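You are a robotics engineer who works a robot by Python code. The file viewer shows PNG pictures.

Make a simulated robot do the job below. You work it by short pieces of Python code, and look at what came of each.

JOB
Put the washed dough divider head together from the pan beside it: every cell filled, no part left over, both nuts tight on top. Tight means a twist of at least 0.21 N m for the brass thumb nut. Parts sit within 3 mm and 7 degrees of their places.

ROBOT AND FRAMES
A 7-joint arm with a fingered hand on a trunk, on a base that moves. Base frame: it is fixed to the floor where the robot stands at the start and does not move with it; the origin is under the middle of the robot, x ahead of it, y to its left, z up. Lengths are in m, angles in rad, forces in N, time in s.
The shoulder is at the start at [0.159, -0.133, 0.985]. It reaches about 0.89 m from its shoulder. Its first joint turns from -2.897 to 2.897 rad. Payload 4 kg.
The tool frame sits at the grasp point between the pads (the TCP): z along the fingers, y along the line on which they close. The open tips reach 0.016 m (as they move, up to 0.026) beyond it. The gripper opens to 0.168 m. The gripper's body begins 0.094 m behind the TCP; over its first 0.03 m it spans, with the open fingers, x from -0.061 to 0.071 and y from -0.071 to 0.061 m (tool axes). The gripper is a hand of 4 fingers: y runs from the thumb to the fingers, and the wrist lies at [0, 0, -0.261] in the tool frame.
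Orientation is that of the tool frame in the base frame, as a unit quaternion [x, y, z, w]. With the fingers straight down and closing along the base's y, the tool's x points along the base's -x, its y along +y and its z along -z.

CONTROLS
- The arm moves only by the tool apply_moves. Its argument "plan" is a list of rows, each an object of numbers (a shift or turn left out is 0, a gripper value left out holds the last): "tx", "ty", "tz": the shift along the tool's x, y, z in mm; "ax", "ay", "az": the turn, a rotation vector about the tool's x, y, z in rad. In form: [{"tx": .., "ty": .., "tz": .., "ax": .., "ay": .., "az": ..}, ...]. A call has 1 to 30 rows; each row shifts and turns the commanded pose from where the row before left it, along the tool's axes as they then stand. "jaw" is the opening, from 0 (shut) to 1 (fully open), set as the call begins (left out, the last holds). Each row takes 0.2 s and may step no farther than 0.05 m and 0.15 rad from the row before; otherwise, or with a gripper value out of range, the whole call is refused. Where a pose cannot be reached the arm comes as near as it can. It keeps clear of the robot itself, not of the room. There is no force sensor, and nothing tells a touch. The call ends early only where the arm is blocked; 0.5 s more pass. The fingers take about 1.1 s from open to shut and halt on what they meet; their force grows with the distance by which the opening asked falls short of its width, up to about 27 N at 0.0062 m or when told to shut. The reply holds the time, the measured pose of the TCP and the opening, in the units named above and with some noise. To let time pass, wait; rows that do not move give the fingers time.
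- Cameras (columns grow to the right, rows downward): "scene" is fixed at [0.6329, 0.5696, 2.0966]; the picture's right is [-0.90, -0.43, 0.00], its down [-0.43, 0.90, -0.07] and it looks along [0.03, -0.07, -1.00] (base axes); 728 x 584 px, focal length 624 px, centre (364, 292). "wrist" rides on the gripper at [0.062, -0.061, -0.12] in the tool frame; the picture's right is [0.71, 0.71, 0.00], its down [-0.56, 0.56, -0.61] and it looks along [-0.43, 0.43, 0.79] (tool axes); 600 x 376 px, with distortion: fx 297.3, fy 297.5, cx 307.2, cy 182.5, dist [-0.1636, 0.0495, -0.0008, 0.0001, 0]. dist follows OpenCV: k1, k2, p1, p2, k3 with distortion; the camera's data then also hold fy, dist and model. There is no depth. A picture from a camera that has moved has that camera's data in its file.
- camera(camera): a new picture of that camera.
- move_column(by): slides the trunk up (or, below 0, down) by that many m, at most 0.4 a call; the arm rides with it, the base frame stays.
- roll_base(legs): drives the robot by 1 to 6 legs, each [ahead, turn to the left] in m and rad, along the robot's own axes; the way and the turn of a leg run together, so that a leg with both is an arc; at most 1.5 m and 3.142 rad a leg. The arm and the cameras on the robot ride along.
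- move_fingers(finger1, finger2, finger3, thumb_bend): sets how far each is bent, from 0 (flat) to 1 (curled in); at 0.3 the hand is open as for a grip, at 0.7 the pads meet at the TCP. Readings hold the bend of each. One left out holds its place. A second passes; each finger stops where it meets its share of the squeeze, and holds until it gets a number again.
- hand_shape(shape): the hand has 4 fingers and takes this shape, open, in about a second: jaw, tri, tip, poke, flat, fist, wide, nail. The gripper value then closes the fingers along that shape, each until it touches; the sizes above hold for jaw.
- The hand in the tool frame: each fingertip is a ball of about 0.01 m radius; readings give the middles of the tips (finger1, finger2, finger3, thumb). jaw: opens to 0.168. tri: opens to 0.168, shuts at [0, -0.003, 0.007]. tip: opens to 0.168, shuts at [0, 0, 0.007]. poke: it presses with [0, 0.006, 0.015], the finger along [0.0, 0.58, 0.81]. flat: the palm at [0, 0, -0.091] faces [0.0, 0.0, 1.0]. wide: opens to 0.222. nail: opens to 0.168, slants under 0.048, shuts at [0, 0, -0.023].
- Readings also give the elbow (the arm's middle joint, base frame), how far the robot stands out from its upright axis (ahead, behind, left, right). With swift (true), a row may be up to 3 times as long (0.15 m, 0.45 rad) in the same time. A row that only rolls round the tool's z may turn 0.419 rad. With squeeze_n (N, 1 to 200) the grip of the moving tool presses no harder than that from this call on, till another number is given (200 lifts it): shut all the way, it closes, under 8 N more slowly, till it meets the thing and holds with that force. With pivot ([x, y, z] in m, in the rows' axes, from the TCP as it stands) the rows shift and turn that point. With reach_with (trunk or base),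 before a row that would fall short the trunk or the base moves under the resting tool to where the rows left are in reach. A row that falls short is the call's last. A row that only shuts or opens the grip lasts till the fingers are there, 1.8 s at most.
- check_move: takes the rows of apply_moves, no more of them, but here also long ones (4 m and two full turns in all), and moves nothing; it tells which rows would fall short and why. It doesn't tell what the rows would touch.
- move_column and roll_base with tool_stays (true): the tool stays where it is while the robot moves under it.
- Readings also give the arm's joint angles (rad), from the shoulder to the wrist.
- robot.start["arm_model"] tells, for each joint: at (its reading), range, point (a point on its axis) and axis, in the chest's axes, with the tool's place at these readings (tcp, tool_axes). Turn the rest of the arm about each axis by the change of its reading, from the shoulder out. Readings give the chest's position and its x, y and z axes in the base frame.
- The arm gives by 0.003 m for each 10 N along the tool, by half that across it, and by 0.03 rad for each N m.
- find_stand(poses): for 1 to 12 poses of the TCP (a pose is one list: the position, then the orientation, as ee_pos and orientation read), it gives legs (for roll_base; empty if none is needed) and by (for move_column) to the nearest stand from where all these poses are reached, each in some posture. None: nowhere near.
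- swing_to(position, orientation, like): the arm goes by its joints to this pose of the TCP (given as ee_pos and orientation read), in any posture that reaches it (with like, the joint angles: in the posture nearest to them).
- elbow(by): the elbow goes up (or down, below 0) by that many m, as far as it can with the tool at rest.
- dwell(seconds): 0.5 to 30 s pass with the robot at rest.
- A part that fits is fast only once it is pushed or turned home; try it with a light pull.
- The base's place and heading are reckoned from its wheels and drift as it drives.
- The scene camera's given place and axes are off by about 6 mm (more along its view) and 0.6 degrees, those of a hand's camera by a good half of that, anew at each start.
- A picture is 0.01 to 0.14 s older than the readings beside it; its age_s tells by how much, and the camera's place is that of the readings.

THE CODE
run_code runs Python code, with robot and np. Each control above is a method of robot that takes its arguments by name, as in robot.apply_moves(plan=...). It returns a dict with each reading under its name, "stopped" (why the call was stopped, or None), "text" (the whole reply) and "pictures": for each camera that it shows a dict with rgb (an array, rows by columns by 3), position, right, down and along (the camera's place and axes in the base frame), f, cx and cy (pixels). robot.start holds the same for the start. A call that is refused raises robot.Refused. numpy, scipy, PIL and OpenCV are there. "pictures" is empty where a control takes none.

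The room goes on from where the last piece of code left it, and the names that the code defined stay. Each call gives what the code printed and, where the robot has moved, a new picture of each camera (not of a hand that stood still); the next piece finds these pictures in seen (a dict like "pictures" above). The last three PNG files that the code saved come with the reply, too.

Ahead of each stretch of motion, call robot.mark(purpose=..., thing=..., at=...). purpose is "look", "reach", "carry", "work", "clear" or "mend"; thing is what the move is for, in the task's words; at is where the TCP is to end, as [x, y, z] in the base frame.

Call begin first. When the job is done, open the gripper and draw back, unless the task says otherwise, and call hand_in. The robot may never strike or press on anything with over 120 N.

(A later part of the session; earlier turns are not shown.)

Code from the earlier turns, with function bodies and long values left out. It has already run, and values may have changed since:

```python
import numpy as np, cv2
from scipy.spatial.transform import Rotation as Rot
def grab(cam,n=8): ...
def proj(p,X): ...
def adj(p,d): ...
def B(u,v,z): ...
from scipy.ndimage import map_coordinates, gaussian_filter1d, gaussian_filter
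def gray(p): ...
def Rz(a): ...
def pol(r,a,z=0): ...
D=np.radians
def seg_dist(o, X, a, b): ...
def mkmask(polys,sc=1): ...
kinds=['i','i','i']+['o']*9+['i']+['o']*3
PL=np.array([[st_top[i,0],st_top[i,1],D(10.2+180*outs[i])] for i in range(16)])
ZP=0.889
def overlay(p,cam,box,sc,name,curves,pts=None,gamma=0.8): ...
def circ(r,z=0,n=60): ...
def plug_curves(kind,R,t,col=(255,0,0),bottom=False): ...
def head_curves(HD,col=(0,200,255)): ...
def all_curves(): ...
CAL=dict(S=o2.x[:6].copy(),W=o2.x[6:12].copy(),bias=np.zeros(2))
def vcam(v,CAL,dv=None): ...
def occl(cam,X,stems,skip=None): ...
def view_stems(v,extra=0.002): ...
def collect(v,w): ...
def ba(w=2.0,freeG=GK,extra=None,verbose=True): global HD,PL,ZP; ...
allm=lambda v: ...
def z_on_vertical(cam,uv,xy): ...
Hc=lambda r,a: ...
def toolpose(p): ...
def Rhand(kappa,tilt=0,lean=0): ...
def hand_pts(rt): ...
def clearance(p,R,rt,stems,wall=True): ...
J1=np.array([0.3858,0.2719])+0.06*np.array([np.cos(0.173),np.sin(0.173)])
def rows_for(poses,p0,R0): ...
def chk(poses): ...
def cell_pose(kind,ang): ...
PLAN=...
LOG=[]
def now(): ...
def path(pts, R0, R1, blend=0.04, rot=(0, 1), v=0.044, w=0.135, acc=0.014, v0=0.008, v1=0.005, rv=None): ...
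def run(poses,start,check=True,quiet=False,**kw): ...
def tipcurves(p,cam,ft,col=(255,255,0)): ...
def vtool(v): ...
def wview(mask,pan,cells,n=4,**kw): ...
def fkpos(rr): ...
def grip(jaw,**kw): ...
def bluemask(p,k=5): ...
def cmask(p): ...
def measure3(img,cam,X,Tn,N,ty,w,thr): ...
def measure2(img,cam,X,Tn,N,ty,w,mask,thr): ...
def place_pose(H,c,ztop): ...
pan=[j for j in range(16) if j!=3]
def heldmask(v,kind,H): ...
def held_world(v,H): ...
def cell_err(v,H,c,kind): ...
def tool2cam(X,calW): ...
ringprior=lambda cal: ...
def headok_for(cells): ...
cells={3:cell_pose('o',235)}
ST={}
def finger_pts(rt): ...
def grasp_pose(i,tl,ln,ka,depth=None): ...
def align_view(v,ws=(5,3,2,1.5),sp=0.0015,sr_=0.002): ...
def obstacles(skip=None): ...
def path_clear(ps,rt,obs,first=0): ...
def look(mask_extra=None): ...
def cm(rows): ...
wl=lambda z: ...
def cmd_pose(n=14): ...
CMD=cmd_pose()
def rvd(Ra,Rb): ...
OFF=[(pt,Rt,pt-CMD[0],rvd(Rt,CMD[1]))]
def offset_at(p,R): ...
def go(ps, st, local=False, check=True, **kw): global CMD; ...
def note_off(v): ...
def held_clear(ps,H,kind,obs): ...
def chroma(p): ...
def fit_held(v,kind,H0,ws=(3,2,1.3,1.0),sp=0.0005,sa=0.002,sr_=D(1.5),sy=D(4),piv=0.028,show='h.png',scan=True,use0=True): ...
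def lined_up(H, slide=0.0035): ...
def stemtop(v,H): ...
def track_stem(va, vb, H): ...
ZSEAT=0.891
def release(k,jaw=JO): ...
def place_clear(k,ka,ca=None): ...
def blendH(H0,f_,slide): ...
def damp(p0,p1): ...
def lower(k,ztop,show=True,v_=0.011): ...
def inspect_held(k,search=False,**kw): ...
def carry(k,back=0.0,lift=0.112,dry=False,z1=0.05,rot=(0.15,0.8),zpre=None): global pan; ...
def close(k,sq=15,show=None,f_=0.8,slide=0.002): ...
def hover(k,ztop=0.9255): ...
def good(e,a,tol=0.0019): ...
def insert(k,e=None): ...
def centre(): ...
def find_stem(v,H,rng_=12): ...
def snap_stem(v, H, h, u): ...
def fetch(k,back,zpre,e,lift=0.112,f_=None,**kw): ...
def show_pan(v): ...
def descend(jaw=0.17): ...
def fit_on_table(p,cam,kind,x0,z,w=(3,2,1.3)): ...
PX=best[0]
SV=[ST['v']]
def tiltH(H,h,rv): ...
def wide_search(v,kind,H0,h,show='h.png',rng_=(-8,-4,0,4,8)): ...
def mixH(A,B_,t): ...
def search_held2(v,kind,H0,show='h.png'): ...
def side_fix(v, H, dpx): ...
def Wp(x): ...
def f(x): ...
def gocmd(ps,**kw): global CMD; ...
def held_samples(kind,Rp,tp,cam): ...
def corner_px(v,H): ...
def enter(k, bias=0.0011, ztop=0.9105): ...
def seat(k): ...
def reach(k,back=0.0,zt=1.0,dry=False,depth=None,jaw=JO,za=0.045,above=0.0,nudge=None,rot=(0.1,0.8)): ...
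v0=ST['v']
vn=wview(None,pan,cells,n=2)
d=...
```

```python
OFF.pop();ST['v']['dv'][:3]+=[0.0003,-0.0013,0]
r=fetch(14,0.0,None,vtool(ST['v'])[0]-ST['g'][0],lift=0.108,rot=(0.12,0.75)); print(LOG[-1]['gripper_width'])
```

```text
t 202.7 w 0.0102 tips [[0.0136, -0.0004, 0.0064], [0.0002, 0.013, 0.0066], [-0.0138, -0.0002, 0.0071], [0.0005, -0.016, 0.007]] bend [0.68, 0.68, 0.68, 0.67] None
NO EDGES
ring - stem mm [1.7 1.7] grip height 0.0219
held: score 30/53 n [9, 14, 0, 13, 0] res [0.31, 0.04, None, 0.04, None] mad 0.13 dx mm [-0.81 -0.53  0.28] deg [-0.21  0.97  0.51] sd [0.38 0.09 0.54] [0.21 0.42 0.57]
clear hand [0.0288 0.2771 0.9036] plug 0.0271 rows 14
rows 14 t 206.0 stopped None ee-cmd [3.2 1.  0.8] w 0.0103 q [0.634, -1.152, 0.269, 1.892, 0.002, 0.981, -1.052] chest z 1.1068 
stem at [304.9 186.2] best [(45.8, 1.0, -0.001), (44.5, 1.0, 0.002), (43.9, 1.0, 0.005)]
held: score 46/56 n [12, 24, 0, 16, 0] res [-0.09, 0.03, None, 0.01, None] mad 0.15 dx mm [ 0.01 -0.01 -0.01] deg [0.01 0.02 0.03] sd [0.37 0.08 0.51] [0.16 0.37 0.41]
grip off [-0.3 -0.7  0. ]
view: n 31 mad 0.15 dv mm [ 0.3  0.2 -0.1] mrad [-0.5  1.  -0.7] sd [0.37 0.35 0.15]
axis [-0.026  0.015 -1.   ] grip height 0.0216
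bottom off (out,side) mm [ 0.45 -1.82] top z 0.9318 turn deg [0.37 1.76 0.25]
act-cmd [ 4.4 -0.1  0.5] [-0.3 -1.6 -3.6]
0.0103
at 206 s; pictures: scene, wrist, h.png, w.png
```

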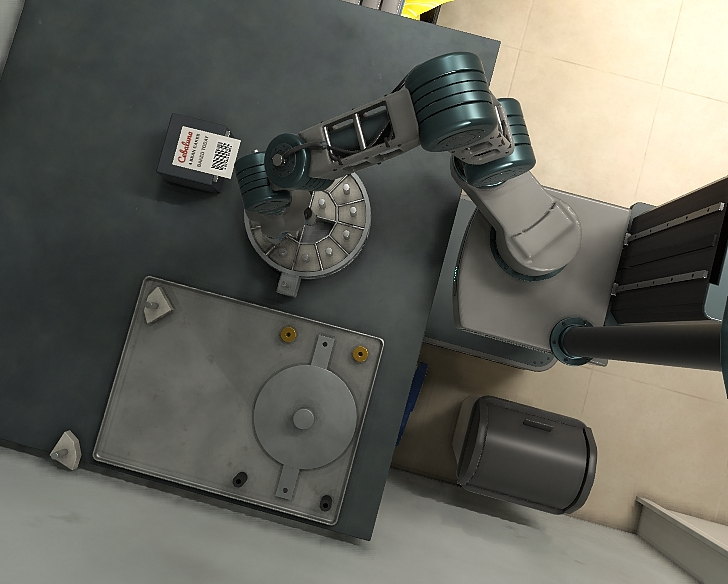

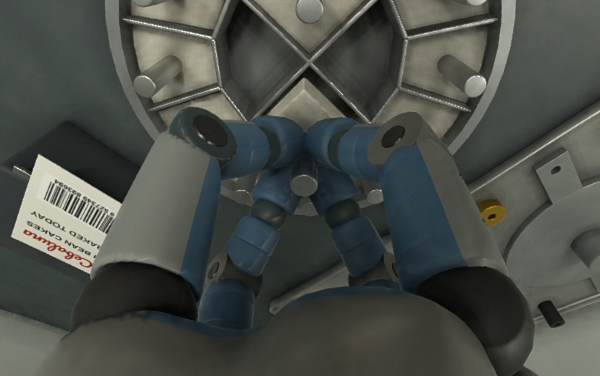

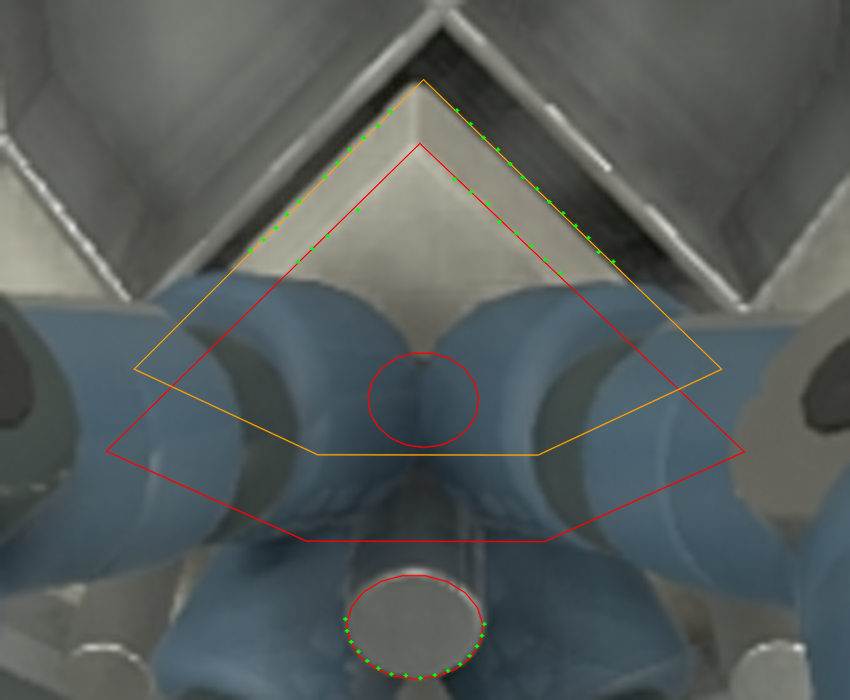

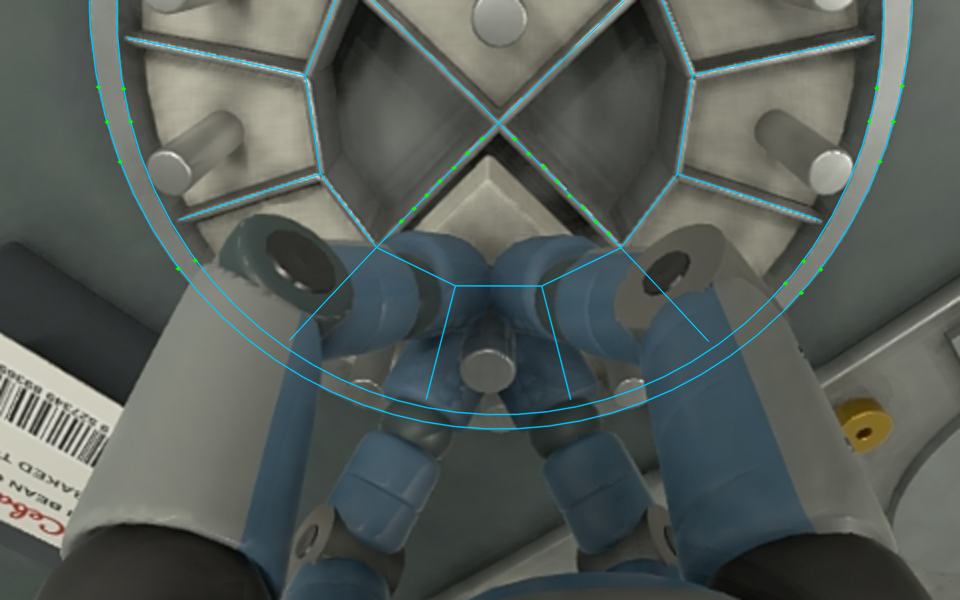

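```python
SV.append(ST['v'])
d,z=lower(14,0.9125)
if np.abs(d).max()<1.5 and z<0.9148: print(seat(14));SV.append(ST['v'])
else: print('CHECK')
```

```text
rows 4 t 207.3 stopped None ee-cmd [ 1.1  0.3 -0.3] w 0.0103 q [0.651, -1.178, 0.284, 1.955, 0.0, 0.874, -1.042] chest z 1.1068 
view: n 23 mad 0.15 dv mm [-0.2  1.1 -0.6] mrad [-2.3 -0.2  0.7] sd [0.49 0.3  0.14]
bottom off (out,side) mm [0.58 0.96] top z 0.9102 turn deg [0.01 0.22 0.34]
stem top moved px [0. 0.]
act-cmd [ 3.   0.9 -1.8] [-3.4  0.7  2.3]
rows 3 t 208.4 stopped None ee-cmd [2.6 0.4 0.4] w 0.0104 q [0.653, -1.176, 0.321, 1.974, -0.002, 0.819, -1.045] chest z 1.1068 
view: n 26 mad 0.12 dv mm [-0.   2.2 -1.2] mrad [-1.5  1.3  0.1] sd [0.31 0.27 0.12]
bottom off (out,side) mm [ 0.16 -0.19] top z 0.8922 turn deg [0.11 0.32 0.27]
stem top moved px [0. 0.]
act-cmd [ 3.7  0.3 -0.8] [-3.7  3.1  1.1]
t 209.3 w 0.0258 tips [[0.0207, -0.0007, 0.0057], [-0.0003, 0.0202, 0.0058], [-0.0209, 0.0008, 0.0061], [0.0002, -0.0212, 0.006]] bend [0.65, 0.65, 0.65, 0.64] None
view: n 14 mad 0.12 dv mm [-0.4  1.5 -1.4] mrad [0.5 0.3 0.1] sd [0.48 0.53 0.14]
act-cmd [ 3.6 -0.  -0.2] [-1.5  1.4  1.4]
True
at 209 s; pictures: scene, wrist, h.png, r.png
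```

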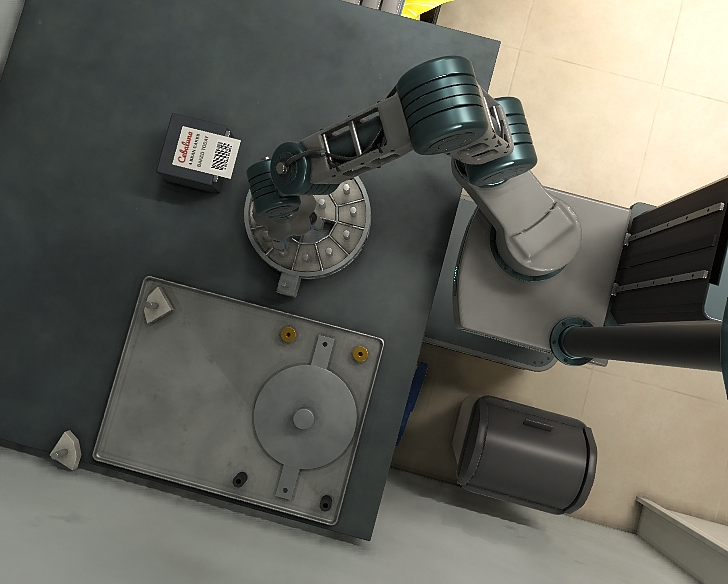

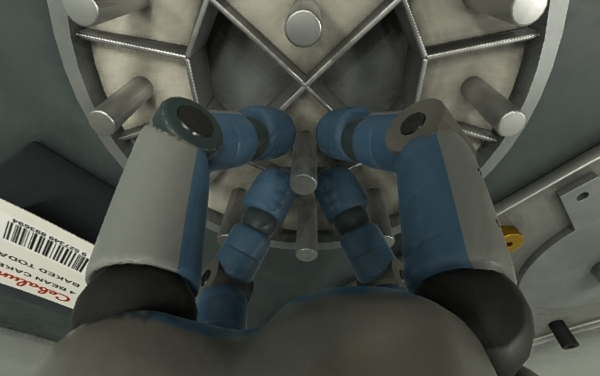

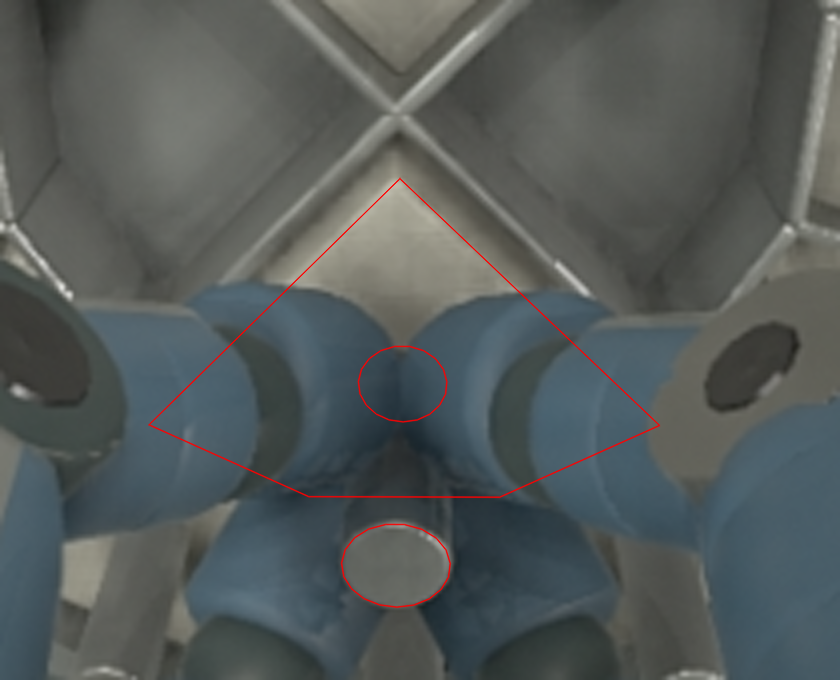

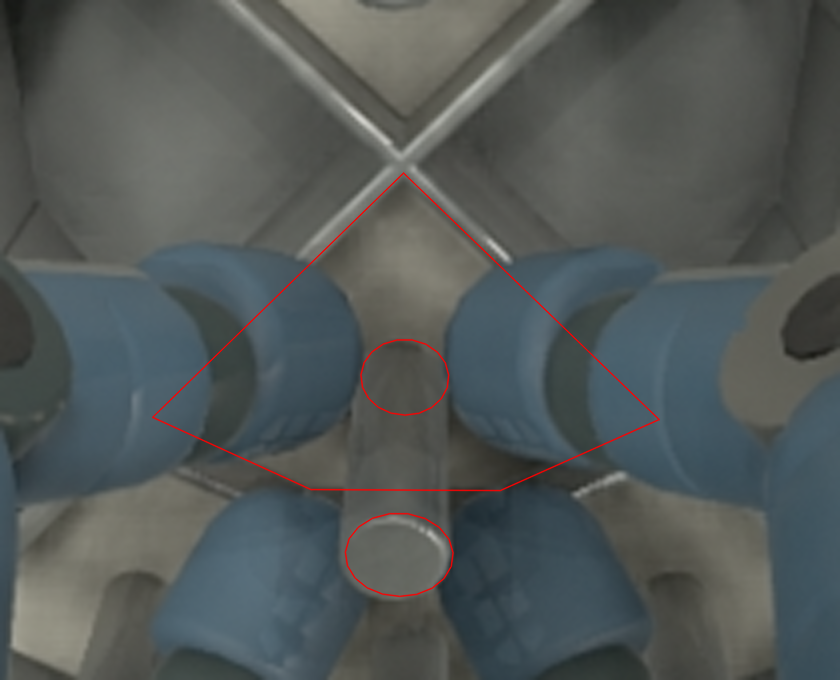

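```python
def room(i,ca,tl,ln,ka,depth,rt):
    g,R=grasp_pose(i,tl,ln,ka,depth);H=(R.T@Rz(PL[i,2]),R.T@(np.r_[PL[i,:2],ZP]-g));p,Rp=place_pose(H,cell_pose(kinds[i],ca),ZSEAT)
    return round(float(clearance(p,Rp,rt,obstacles(i))[0]),4)
for ka in (150,155,160,165,170,175,205,215,225): print(ka,[room(0,-35,8,215,ka,0.017,rt) for rt in (0.014,0.019,0.0215)])
PLAN[15]=(0,-35,8,215,165)
reach(15,zt=0.985,depth=0.017,back=0.012,rot=(0.13,0.85),dry=True)
```

```text
150 [0.0105, 0.0081, 0.0065]
155 [0.0095, 0.0087, 0.0072]
160 [0.0069, 0.0063, 0.006]
165 [0.0045, 0.0035, 0.0032]
170 [0.0023, 0.001, 0.0005]
175 [0.0004, -0.0012, -0.0019]
205 [0.0004, -0.0013, -0.0021]
215 [0.0044, 0.0033, 0.0028]
225 [0.0092, 0.0088, 0.0076]
clear [0.0091 0.2863 0.8931] rows 15
every row is in reach
fingertips at the last pose, as now bent (base frame): [[1.029, 0.713, 0.908], [1.057, 0.705, 0.91], [1.05, 0.677, 0.907], [1.022, 0.684, 0.905]]
at 209 s; pictures: scene, wrist
```

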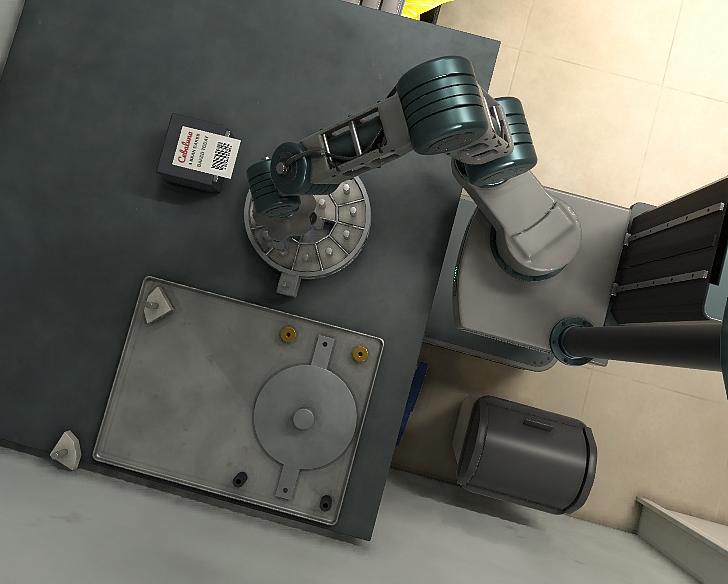

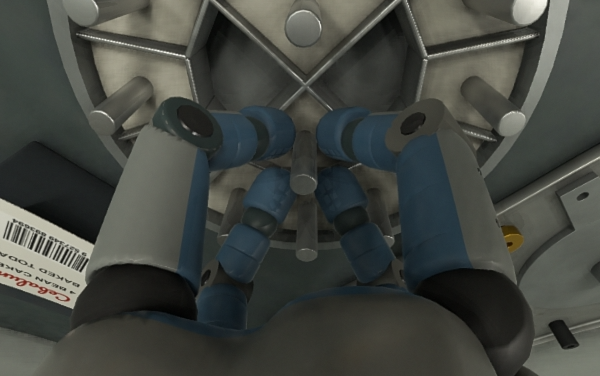

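```python
PLAN[15]=(0,-35,8,215,160)
e=reach(15,zt=0.985,depth=0.018,back=0.008,rot=(0.15,0.85));SV.append(ST['v'])
```

```text
clear [0.0087 0.2797 0.8922] rows 16
rows 16 t 213.0 stopped None ee-cmd [ 1.  -2.4 -1.8] w 0.0228 q [-0.112, -0.422, 1.065, 0.745, 0.038, 1.194, 0.234] chest z 1.1055 
NO EDGES
act-cmd [ 1.5 -2.9 -2.6] [-2.4  1.6  1.6]
off target mm [ 0.5 -1.6 -1.2] deg [-0.08  0.03  0.07]
at 213 s; pictures: scene, wrist, w.png
```

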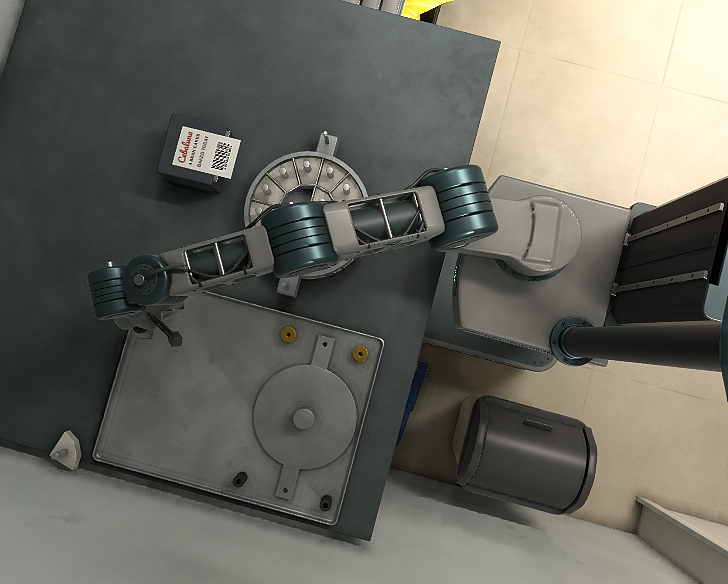

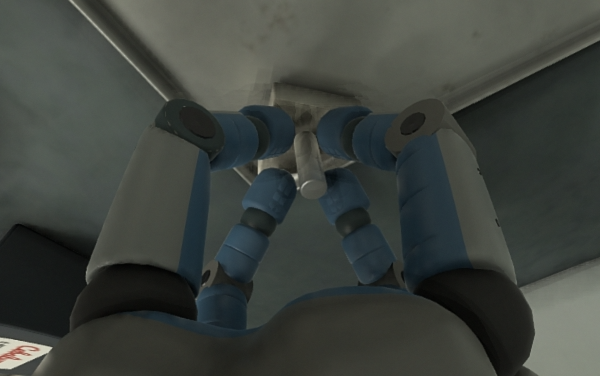

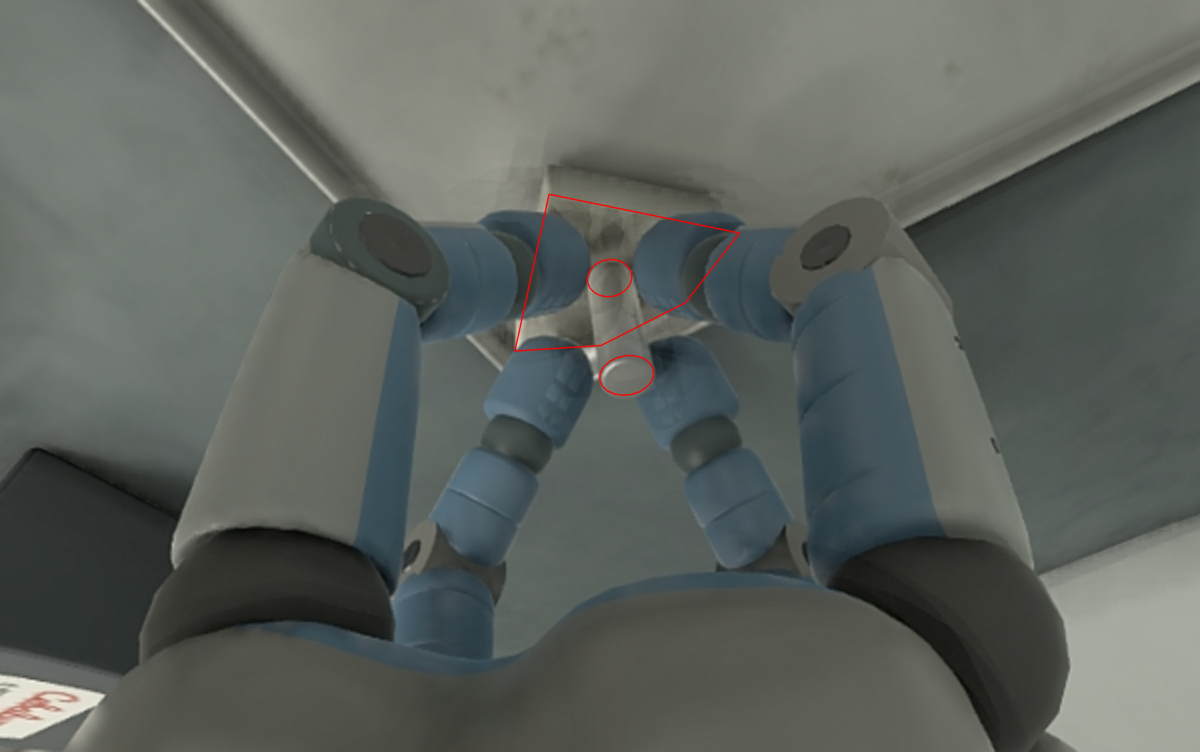

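```python
r=fetch(15,0.008,0.936,e,lift=0.108,rot=(0.12,0.75),z1=0.03); print(LOG[-1]['gripper_width'])
```

```text
t 214.1 w 0.0082 tips [[0.0135, -0.0008, 0.007], [-0.0003, 0.015, 0.007], [-0.0132, 0.0006, 0.0059], [0.0002, -0.0118, 0.0058]] bend [0.68, 0.68, 0.69, 0.68] None
NO EDGES
ring - stem mm [ 0.4 -1.5] grip height 0.0212
held: score 34/68 n [15, 7, 2, 16, 0] res [0.04, -0.01, -0.19, 0.02, None] mad 0.14 dx mm [1.28 0.38 0.53] deg [-0.25  0.79 -0.02] sd [0.39 0.16 0.53] [0.38 0.67 0.58]
clear hand [0.0299 0.2812 0.9013] plug 0.0206 rows 15
rows 15 t 217.6 stopped None ee-cmd [ 2.1 -1.1 -0. ] w 0.0086 q [0.536, -0.988, 0.061, 2.15, 0.12, 0.848, 0.874] chest z 1.107 
stem at [313.4 190.7] best [(50.0, 0.5, 0.005), (49.7, 0.2, 0.002), (49.4, 0.2, 0.005)]
held: score 53/69 n [17, 27, 0, 16, 0] res [-0.02, 0.02, None, -0.0, None] mad 0.15 dx mm [ 0.09 -0.03 -0.13] deg [ 0.01  0.08 -0.02] sd [0.31 0.14 0.43] [0.19 0.35 0.31]
grip off [0.2 2.3 0.5]
view: n 15 mad 0.10 dv mm [ 2.4 -1.5 -0.9] mrad [-0.6 -1.1  0.2] sd [0.51 0.61 0.18]
axis [ 0.026  0.154 -0.988] grip height 0.0212
bottom off (out,side) mm [ 1.81 -0.46] top z 0.9367 turn deg [-0.95  2.32 -0.56]
act-cmd [ 2.7 -2.2 -0.8] [-0.1 -1.9  4.4]
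0.0086
at 218 s; pictures: scene, wrist, h.png, w.png
```

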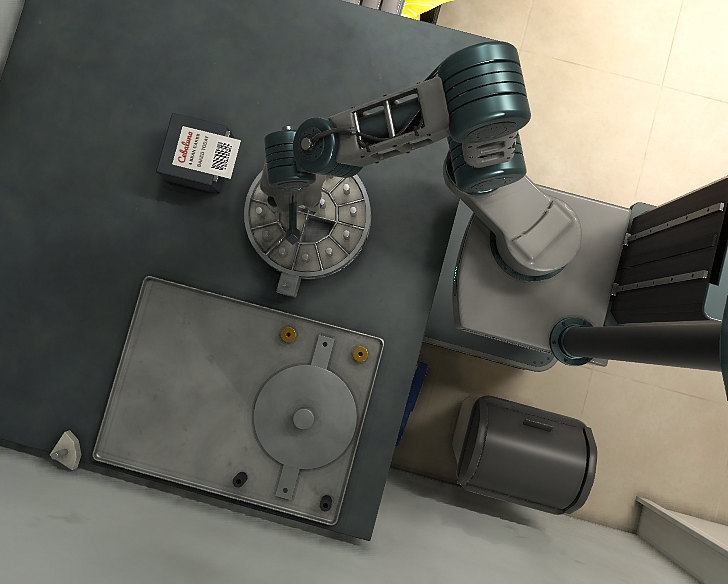

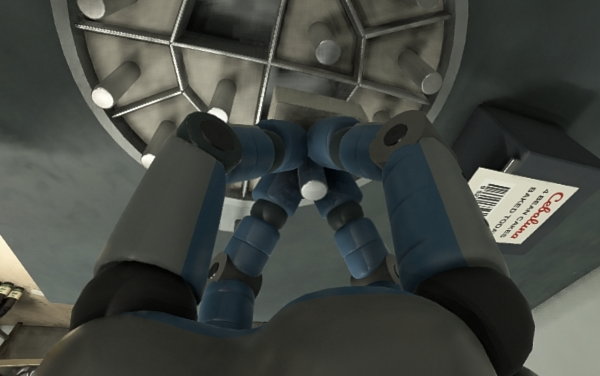

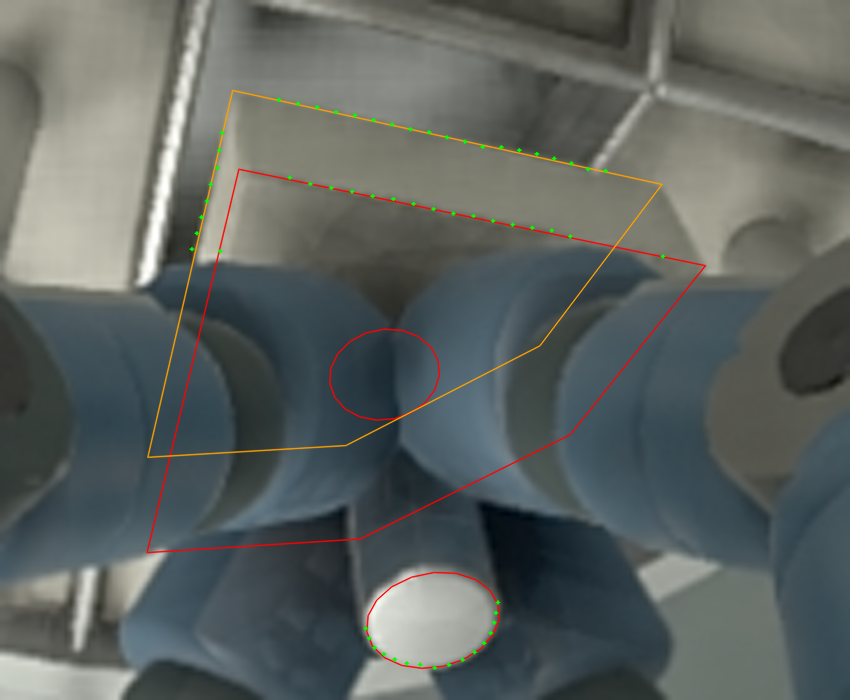

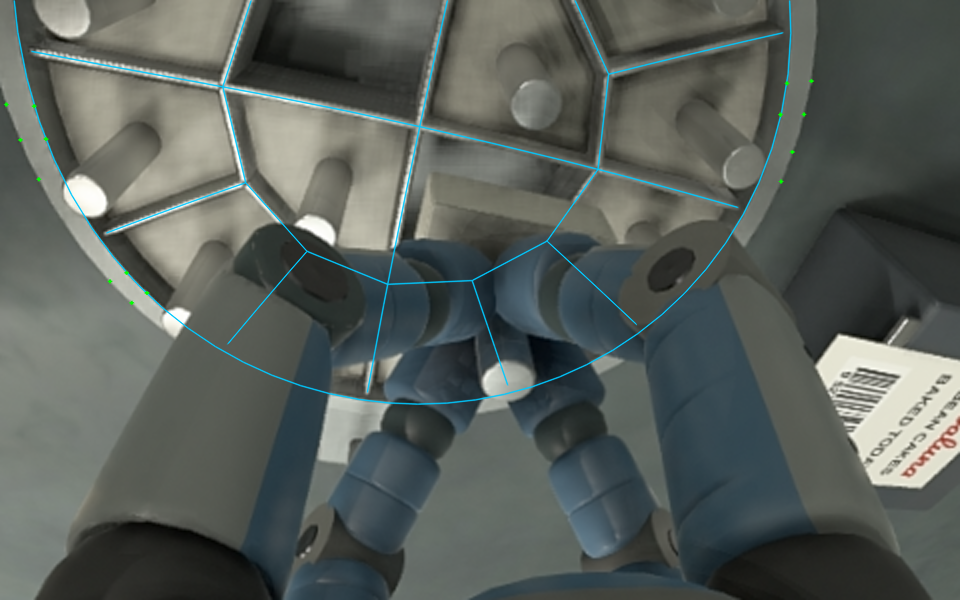

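```python
SV.append(ST['v'])
e,a=hover(15,0.9220)
```

```text
clear hand [0.0192 0.4978 0.9303] plug 0.0206
rows 3 t 218.7 stopped None ee-cmd [-0.5  2.1 -0.5] w 0.0086 q [0.524, -1.021, 0.061, 2.215, 0.152, 0.756, 0.894] chest z 1.107 
held: score 51/69 n [15, 28, 0, 16, 0] res [0.06, -0.0, None, -0.06, None] mad 0.16 dx mm [0.05 0.07 0.12] deg [ 0.15 -0.51  0.12] sd [0.22 0.11 0.3 ] [0.18 0.27 0.32]
view: n 19 mad 0.13 dv mm [ 1.3 -1.  -0.3] mrad [-0.2 -0.3  0.1] sd [0.46 0.53 0.17]
axis [ 0.026  0.144 -0.989] grip height 0.0211
bottom off (out,side) mm [-0.9   1.44] top z 0.9220 turn deg [ 0.01 -0.16  0.07]
act-cmd [ 2.6 -0.4 -0.9] [1.4 4.6 3.4]
at 219 s; pictures: scene, wrist, h.png, w.png
```

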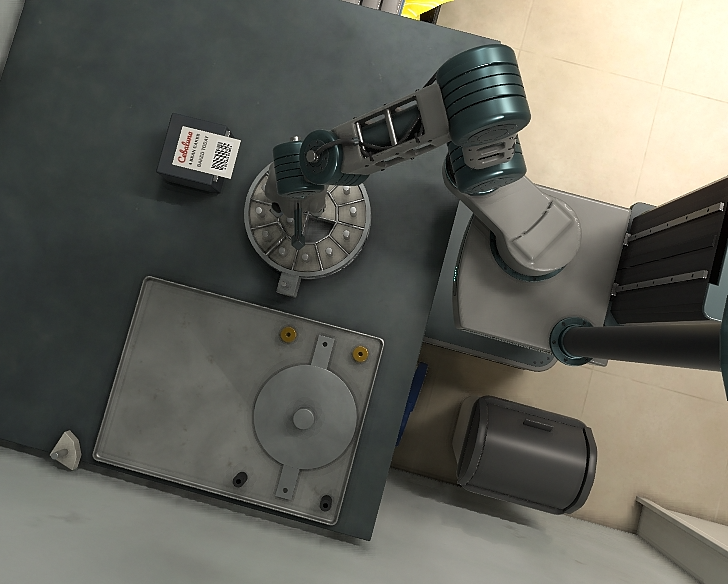

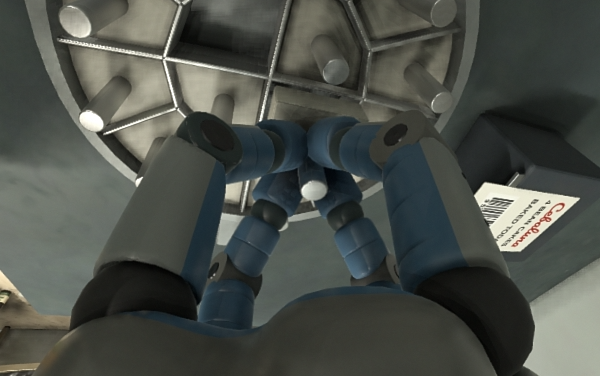

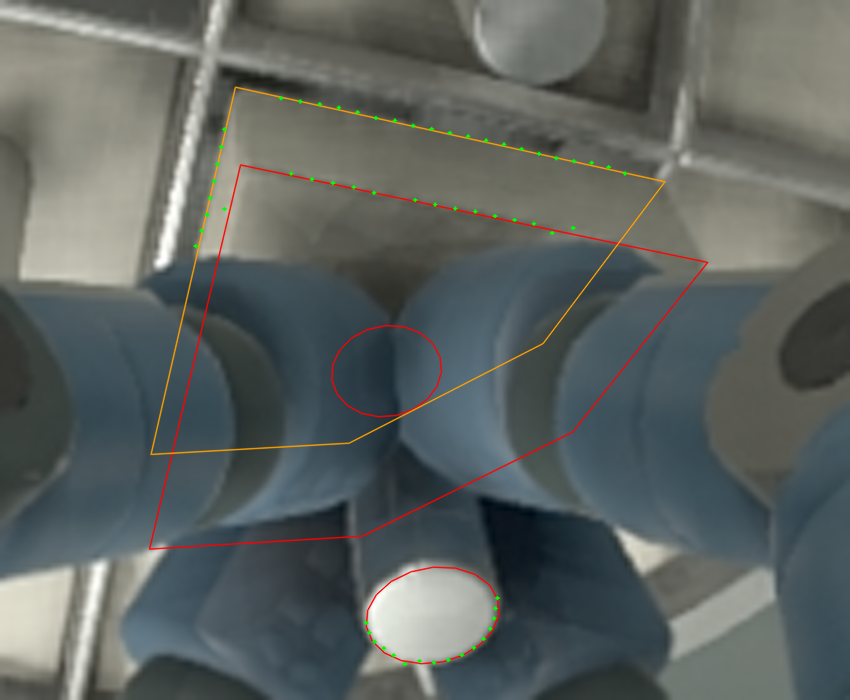

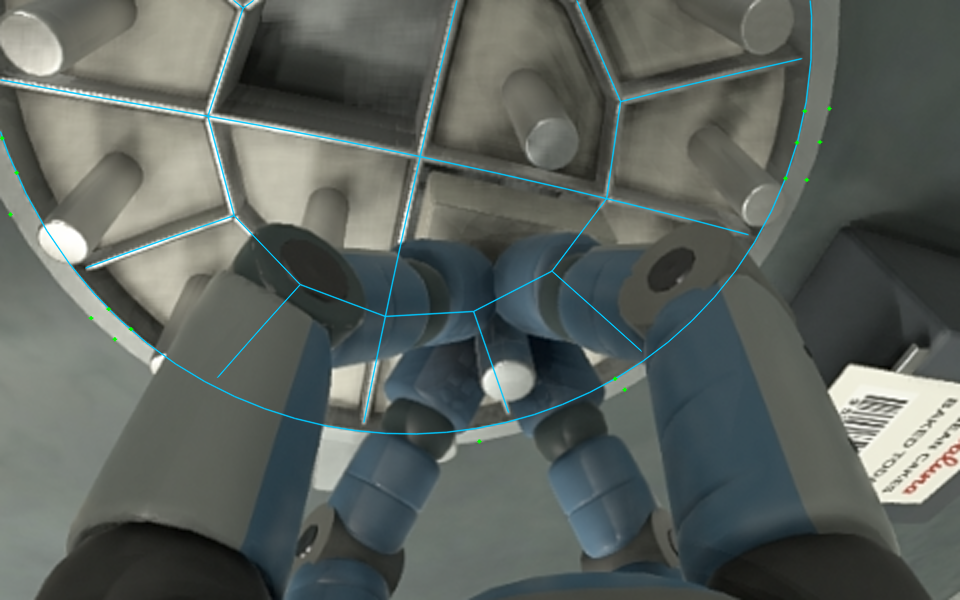

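```python
SV.append(ST['v'])
d,z=lower(15,0.9125)
if np.abs(d).max()<1.5 and z<0.9148: print(seat(15));SV.append(ST['v'])
else: print('CHECK')
```

```text
rows 3 t 219.8 stopped None ee-cmd [ 1.1  1.6 -0. ] w 0.0085 q [0.525, -1.018, 0.086, 2.229, 0.145, 0.719, 0.897] chest z 1.107 
view: n 19 mad 0.13 dv mm [ 1.1 -1.7 -0.4] mrad [-0.5 -0.2  0. ] sd [0.46 0.53 0.17]
bottom off (out,side) mm [0.04 0.72] top z 0.9119 turn deg [ 0.04 -0.13  0.12]
stem top moved px [-0.1  0. ]
act-cmd [ 3.  -0.6 -1.5] [0.6 2.3 5.6]
rows 3 t 220.9 stopped None ee-cmd [-0.2  1.9  0.3] w 0.0086 q [0.524, -1.016, 0.131, 2.258, 0.136, 0.644, 0.911] chest z 1.107 
view: n 19 mad 0.13 dv mm [ 1.5 -1.6  0.7] mrad [-0.6 -0.7  0.1] sd [0.47 0.51 0.16]
bottom off (out,side) mm [-0.88  0.11] top z 0.8914 turn deg [ 0.12 -0.1   0.01]
stem top moved px [0.4 0. ]
act-cmd [ 1.9 -0.4 -1.3] [2.1 2.  3.5]
t 221.9 w 0.0257 tips [[0.0226, -0.0006, 0.0074], [0.0001, 0.0227, 0.0062], [-0.0212, -0.0002, 0.0058], [0.0004, -0.0212, 0.0065]] bend [0.64, 0.64, 0.65, 0.64] None
view: n 16 mad 0.15 dv mm [ 1.4 -1.8  0.8] mrad [-0.6 -0.6  0.1] sd [0.47 0.53 0.16]
act-cmd [ 1.7 -0.7 -1.2] [1.6 1.8 3.9]
True
at 222 s; pictures: scene, wrist, h.png, r.png
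```

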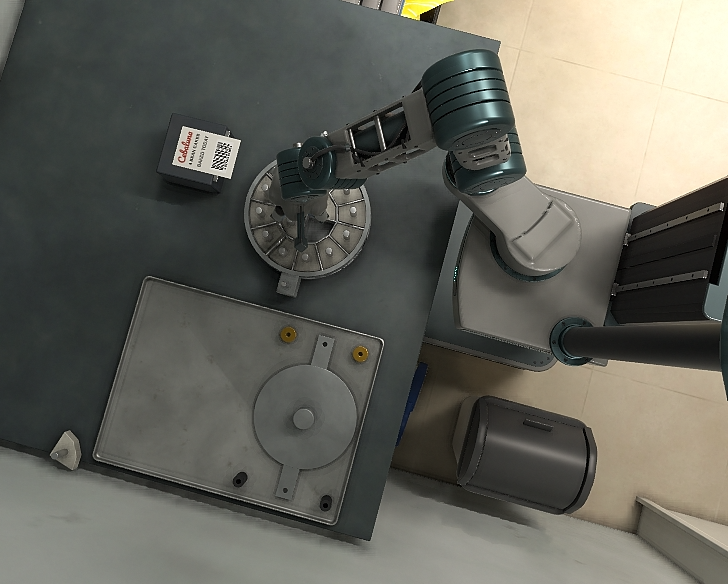

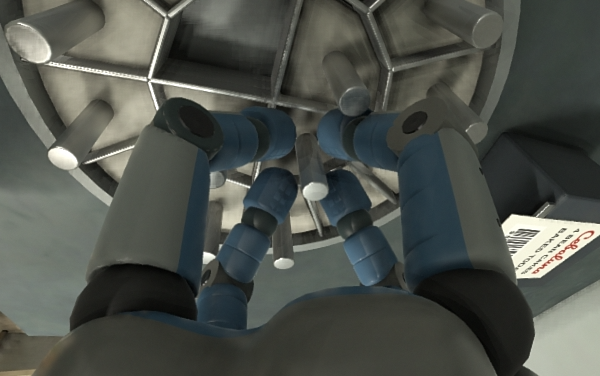

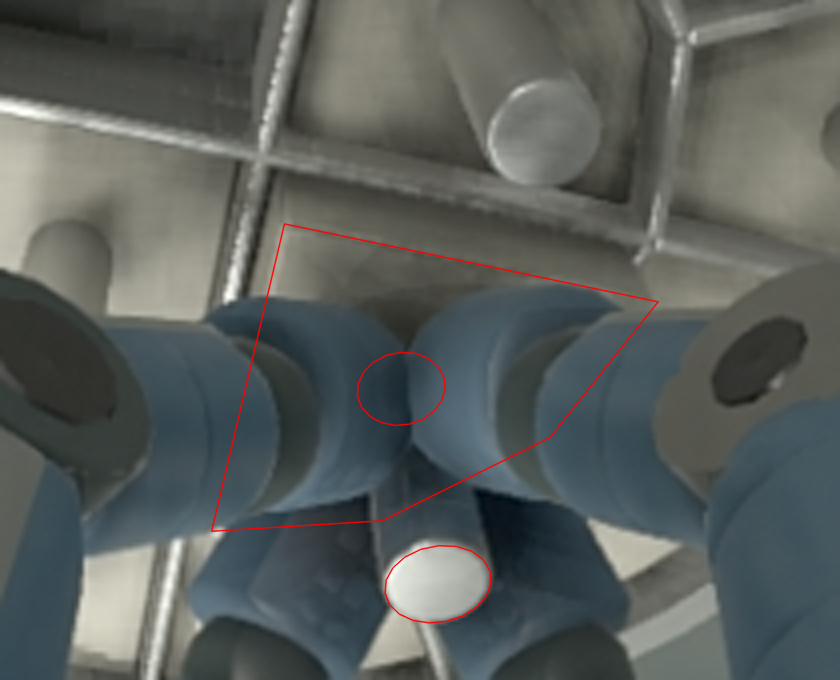

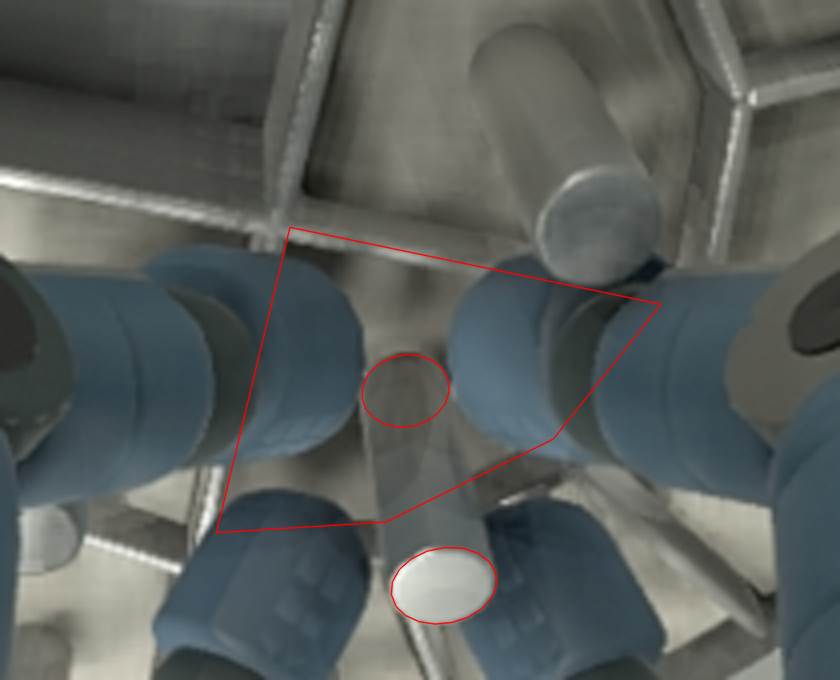

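```python
ps_=grab('scene',8);camS=adj(ps_,CAL['S'])
x,n1,n2=fit_on_table(ps_,camS,'i',PX,0.880);print(x,np.degrees(x[2]),n1,n2,PX)
overlay(ps_,camS,(30,405,130,495),9,'s.png',plug_curves('i',Rz(x[2]),np.r_[x[:2],0.880]),gamma=0.7)
PX=x
ch=np.array(LOG[-1]['chest position']);ca_=np.array(LOG[-1]['chest axes']);print(ch+0.06*ca_[0],J1)
az=np.degrees(np.arctan2(*(PX[:2]-J1)[::-1]));print('az',az,'d',np.linalg.norm(PX[:2]-J1))
def pinch_pose(tl,azh,zt=0.906,r=0.023,XY=None):
    # camera on top; finger2 and finger3 are the low pair, their tips either side of the stem
    R=Rhand(azh,tl,azh+180);mid=np.array([-r/2,r/2,0.0065])
    return np.r_[PX[:2] if XY is None else XY,zt]-R@mid,R
for tl in (30,40,50,55,60,65,70,75,80,85):
    p,R=pinch_pose(tl,az);w=p-0.261*R[:,2]
    try: fs=robot.find_stand(poses=[np.r_[p,Rot.from_matrix(R).as_quat()].tolist()])
    except Exception as ex: fs=ex
    print(tl,'wrist r %.4f z %.3f'%(np.linalg.norm(w[:2]-J1),w[2]),fs['text'] if isinstance(fs,dict) else fs)
```

```text
[1.0751 1.0192 3.8083] 218.20180869804062 59 70 [1.0751 1.0192 3.8084]
[0.4449 0.2818 1.107 ] [0.4449 0.2822]
az 49.464531400194254 d 0.9697165120127206
30 wrist r 0.8501 z 1.146 legs: None
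by: None
40 wrist r 0.8102 z 1.121 legs: None
by: None
50 wrist r 0.7753 z 1.090 legs: None
by: None
55 wrist r 0.7599 z 1.073 legs: None
by: None
60 wrist r 0.7462 z 1.054 legs: None
by: None
65 wrist r 0.7342 z 1.034 legs: None
by: None
70 wrist r 0.7239 z 1.013 legs: [[0.0, -0.785], [0.1061, 0.0], [0.0, 1.833]]
by: -0.2
75 wrist r 0.7155 z 0.991 legs: [[0.0, -0.785], [0.1061, 0.0], [0.0, 1.833]]
by: -0.2
80 wrist r 0.7091 z 0.968 legs: [[0.225, 0.0], [0.0, 0.262]]
by: -0.3
85 wrist r 0.7047 z 0.946 legs: [[0.225, 0.0], [0.0, 0.262]]
by: -0.3
at 222 s; pictures: scene, wrist, s.png
```

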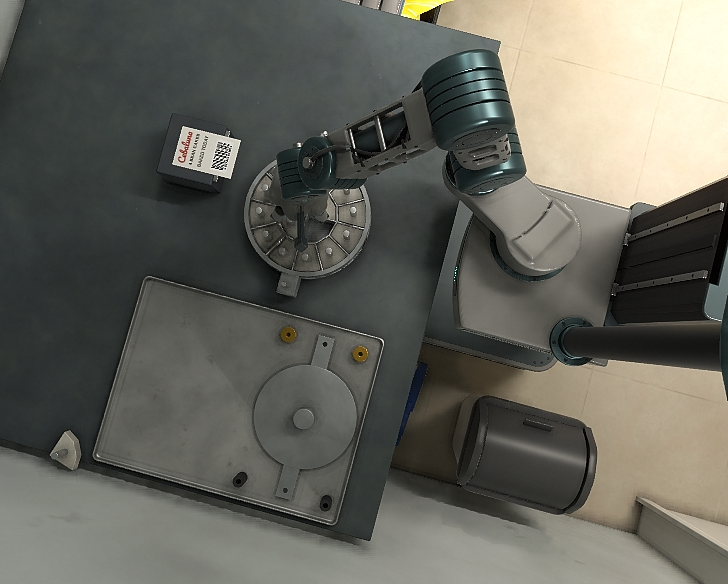

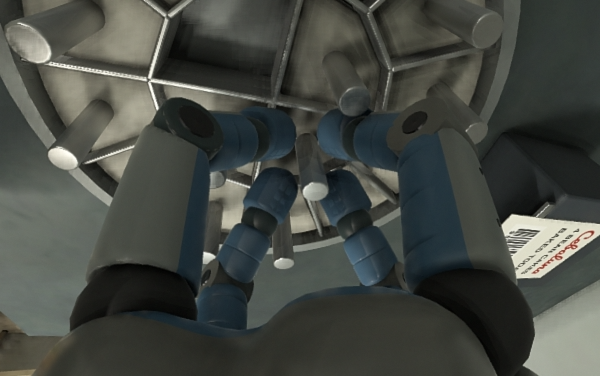

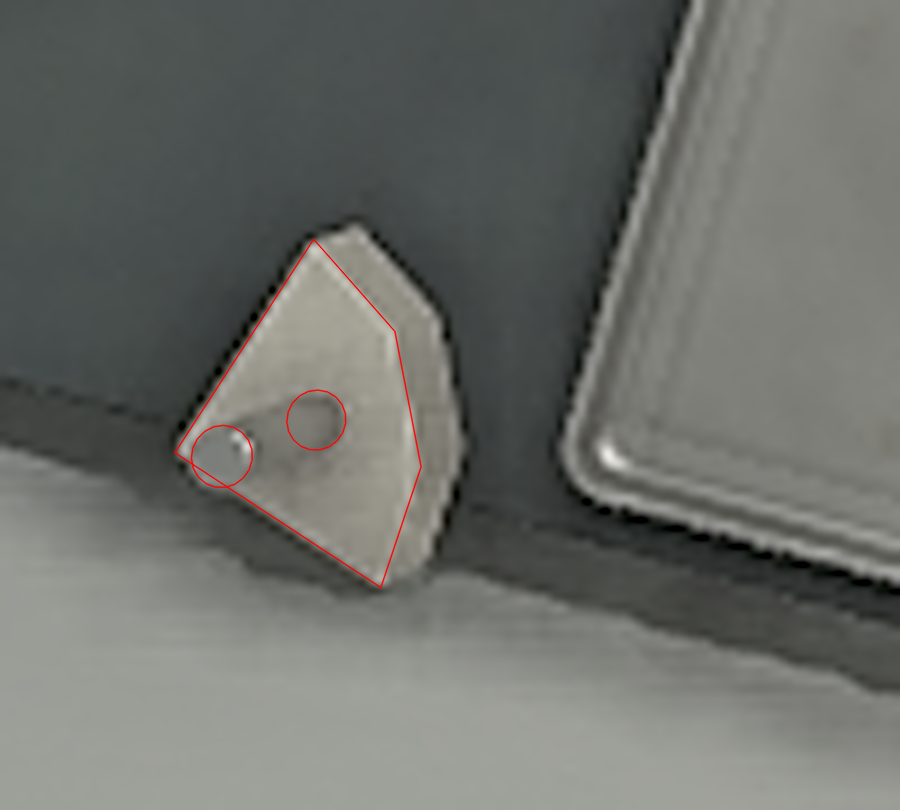

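```python
st=vtool(ST['v']);ur=np.r_[np.cos(D(az)),np.sin(D(az)),0]
def try_reach(tl,dz,extra,zt=0.908):
    p,R=pinch_pose(tl,az,zt);p=p+[0,0,dz]
    pts=[CMD[0],np.r_[CMD[0][:2],1.0],p-ur*0.25+[0,0,0.03],p-ur*0.06]
    ps=path(pts,CMD[1],R,blend=[0.045,0.08],rot=(0.12,0.85),v0=0.006,v1=0.01,acc=0.02,v=0.048,w=0.145)
    ds=[-0.04,-0.02,-0.01,-0.005,0,0.003,0.006,0.009,0.012]
    ps2=ps+[(p+ur*d_,R) for d_ in ds]
    t=robot.check_move(plan=rows_for(ps2,*CMD))['text'];return len(ps),t
for tl,dz in ((80,0.0),(80,0.062),(76,0.062),(80,0.072),(84,0.072)):
    n,t=try_reach(tl,dz,0);print(tl,dz,n,t[:700]);print()
```

```text
80 0.0 19 would fall short: row 24, 26, 28 (row 24: the arm can't take that pose from this posture; short by 0.006 m and 0.0 rad; no clear posture reaches the last pose from here; it does with the base 0.1 m ahead and 0.0 to the left; with reach_with the robot looks for a place from which the rows are in reach)
fingertips at the last pose, as now bent (base frame): [[1.1, 1.024, 0.938], [1.095, 1.019, 0.908], [1.072, 1.039, 0.908], [1.076, 1.043, 0.938]]

80 0.062 19 would fall short: row 28 (row 28: the arm can't take that pose from this posture; short by 0.006 m and 0.0 rad; no clear posture reaches the last pose from here; it does with the base 0.1 m ahead and 0.0 to the left; with reach_with the robot looks for a place from which the rows are in reach)
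fingertips at the last pose, as now bent (base frame): [[1.1, 1.024, 1.0], [1.095, 1.019, 0.97], [1.072, 1.039, 0.97], [1.076, 1.043, 1.0]]

76 0.062 18 would fall short: row 26 (row 26: the arm can't take that pose from this posture; short by 0.006 m and 0.0 rad; no clear posture reaches the last pose from here; it does with the base 0.1 m ahead and 0.0 to the left; with reach_with the robot looks for a place from which the rows are in reach)
fingertips at the last pose, as now bent (base frame): [[1.101, 1.025, 1.0], [1.095, 1.019, 0.97], [1.072, 1.039, 0.97], [1.077, 1.044, 0.999]]

80 0.072 19 would fall short: row 27, 28 (row 27: the arm can't take that pose from this posture; short by 0.004 m and 0.0 rad; no clear posture reaches the last pose from here; it does with the base 0.1 m ahead and 0.0 to the left; with reach_with the robot looks for a place from which the rows are in reach)
fingertips at the last pose, as now bent (base frame): [[1.099, 1.024, 1.01], [1.095, 1.019, 0.98], [1.072, 1.039, 0.98], [1.076, 1.043, 1.01]]

84 0.072 19 would fall short: row 28 (row 28: the arm can't take that pose from this posture; short by 0.006 m and 0.0 rad; the last pose is in reach with the trunk moved by -0.05 m; with reach_with the robot looks for a place from which the rows are in reach)
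fingertips at the last pose, as now bent (base frame): [[1.098, 1.022, 1.011], [1.095, 1.019, 0.98], [1.072, 1.039, 0.981], [1.074, 1.041, 1.01]]
at 222 s; pictures: scene, wrist
```

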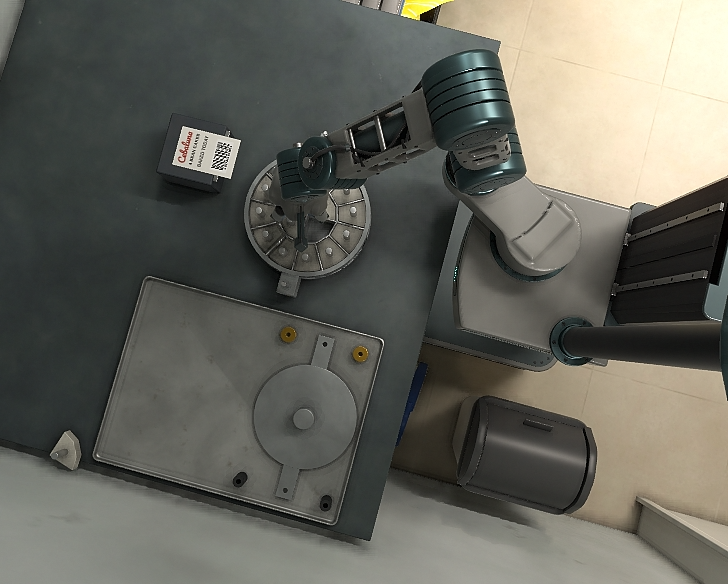

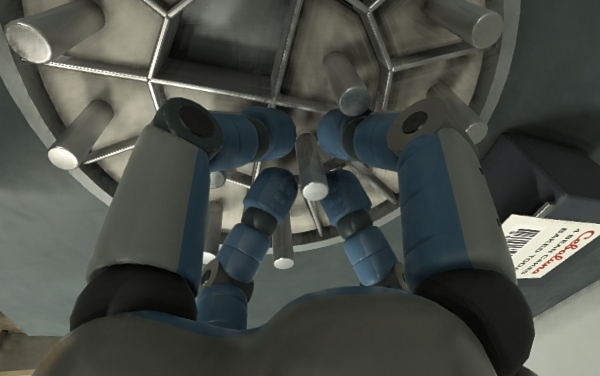

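```python
for j,v_ in enumerate(SV): print(j,vtool(v_)[0].round(3),round(float(np.degrees(np.arctan2(*(vtool(v_)[1]@[1,-1,0])[1::-1]))),0),v_.get('q'))
def lines_ov(v_,name,box,sc,zs=(0.868,0.872,0.876,0.880)):
    pass
# rim profile across the far edge, seen from two wrist views and the scene view
def uz_profile(v_,cam,vv,z,us):
    X=np.array([B(u_,vv,z) for u_ in us]);u=proj(cam,X)-0.5;return map_coordinates(gray(v_['p']),[u[:,1],u[:,0]],order=1)
import matplotlib
print('ok')
```

```text
0 [0.826 0.835 0.918] -170.0 (43, np.float64(0.2303146163171963))
1 [0.78  0.457 0.964] 145.0 (38, np.float64(0.15157339969440442))
2 [0.782 0.459 0.923] 145.0 (21, np.float64(0.07017273512030393))
3 [0.903 0.759 0.915] -170.0 (38, np.float64(0.303572039256227))
4 [0.773 0.372 0.959] -155.0 (66, np.float64(0.23773110923392854))
5 [0.772 0.371 0.925] -155.0 (49, np.float64(0.1823580296539217))
6 [0.839 0.745 0.915] -170.0 (8, np.float64(0.13745820262099606))
7 [0.844 0.322 0.959] -96.0 (31, np.float64(0.1544738383287712))
8 [0.845 0.322 0.955] -96.0 (34, np.float64(0.1843836229955711))
9 [0.847 0.319 0.933] -96.0 (28, np.float64(0.13918024612282665))
10 [0.848 0.325 0.915] -96.0 (22, np.float64(0.08934530812859343))
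11 [0.919 0.672 0.917] -170.0 (21, np.float64(0.0774189172095604))
12 [0.834 0.382 0.967] -125.0 (39, np.float64(0.13772956526375213))
13 [0.832 0.382 0.932] -124.0 (32, np.float64(0.1606000701675364))
14 [0.981 0.685 0.912] -170.0 None
15 [0.874 0.439 0.96 ] -125.0 (31, np.float64(0.15117313066228621))
16 [0.871 0.438 0.921] -125.0 (14, np.float64(0.11658221577064906))
17 [1.042 0.692 0.911] 160.0 None
18 [0.88  0.387 0.964] 115.0 (15, np.float64(0.09951681400109784))
19 [0.877 0.391 0.949] 116.0 (19, np.float64(0.1313620736275105))
20 [0.876 0.389 0.919] 116.0 (16, np.float64(0.1527740892375915))
Traceback (most recent call last):
  File "code121", line 8, in <module>
    import matplotlib
ModuleNotFoundError: No module named 'matplotlib'
at 222 s; pictures: none, as the robot has not moved
```

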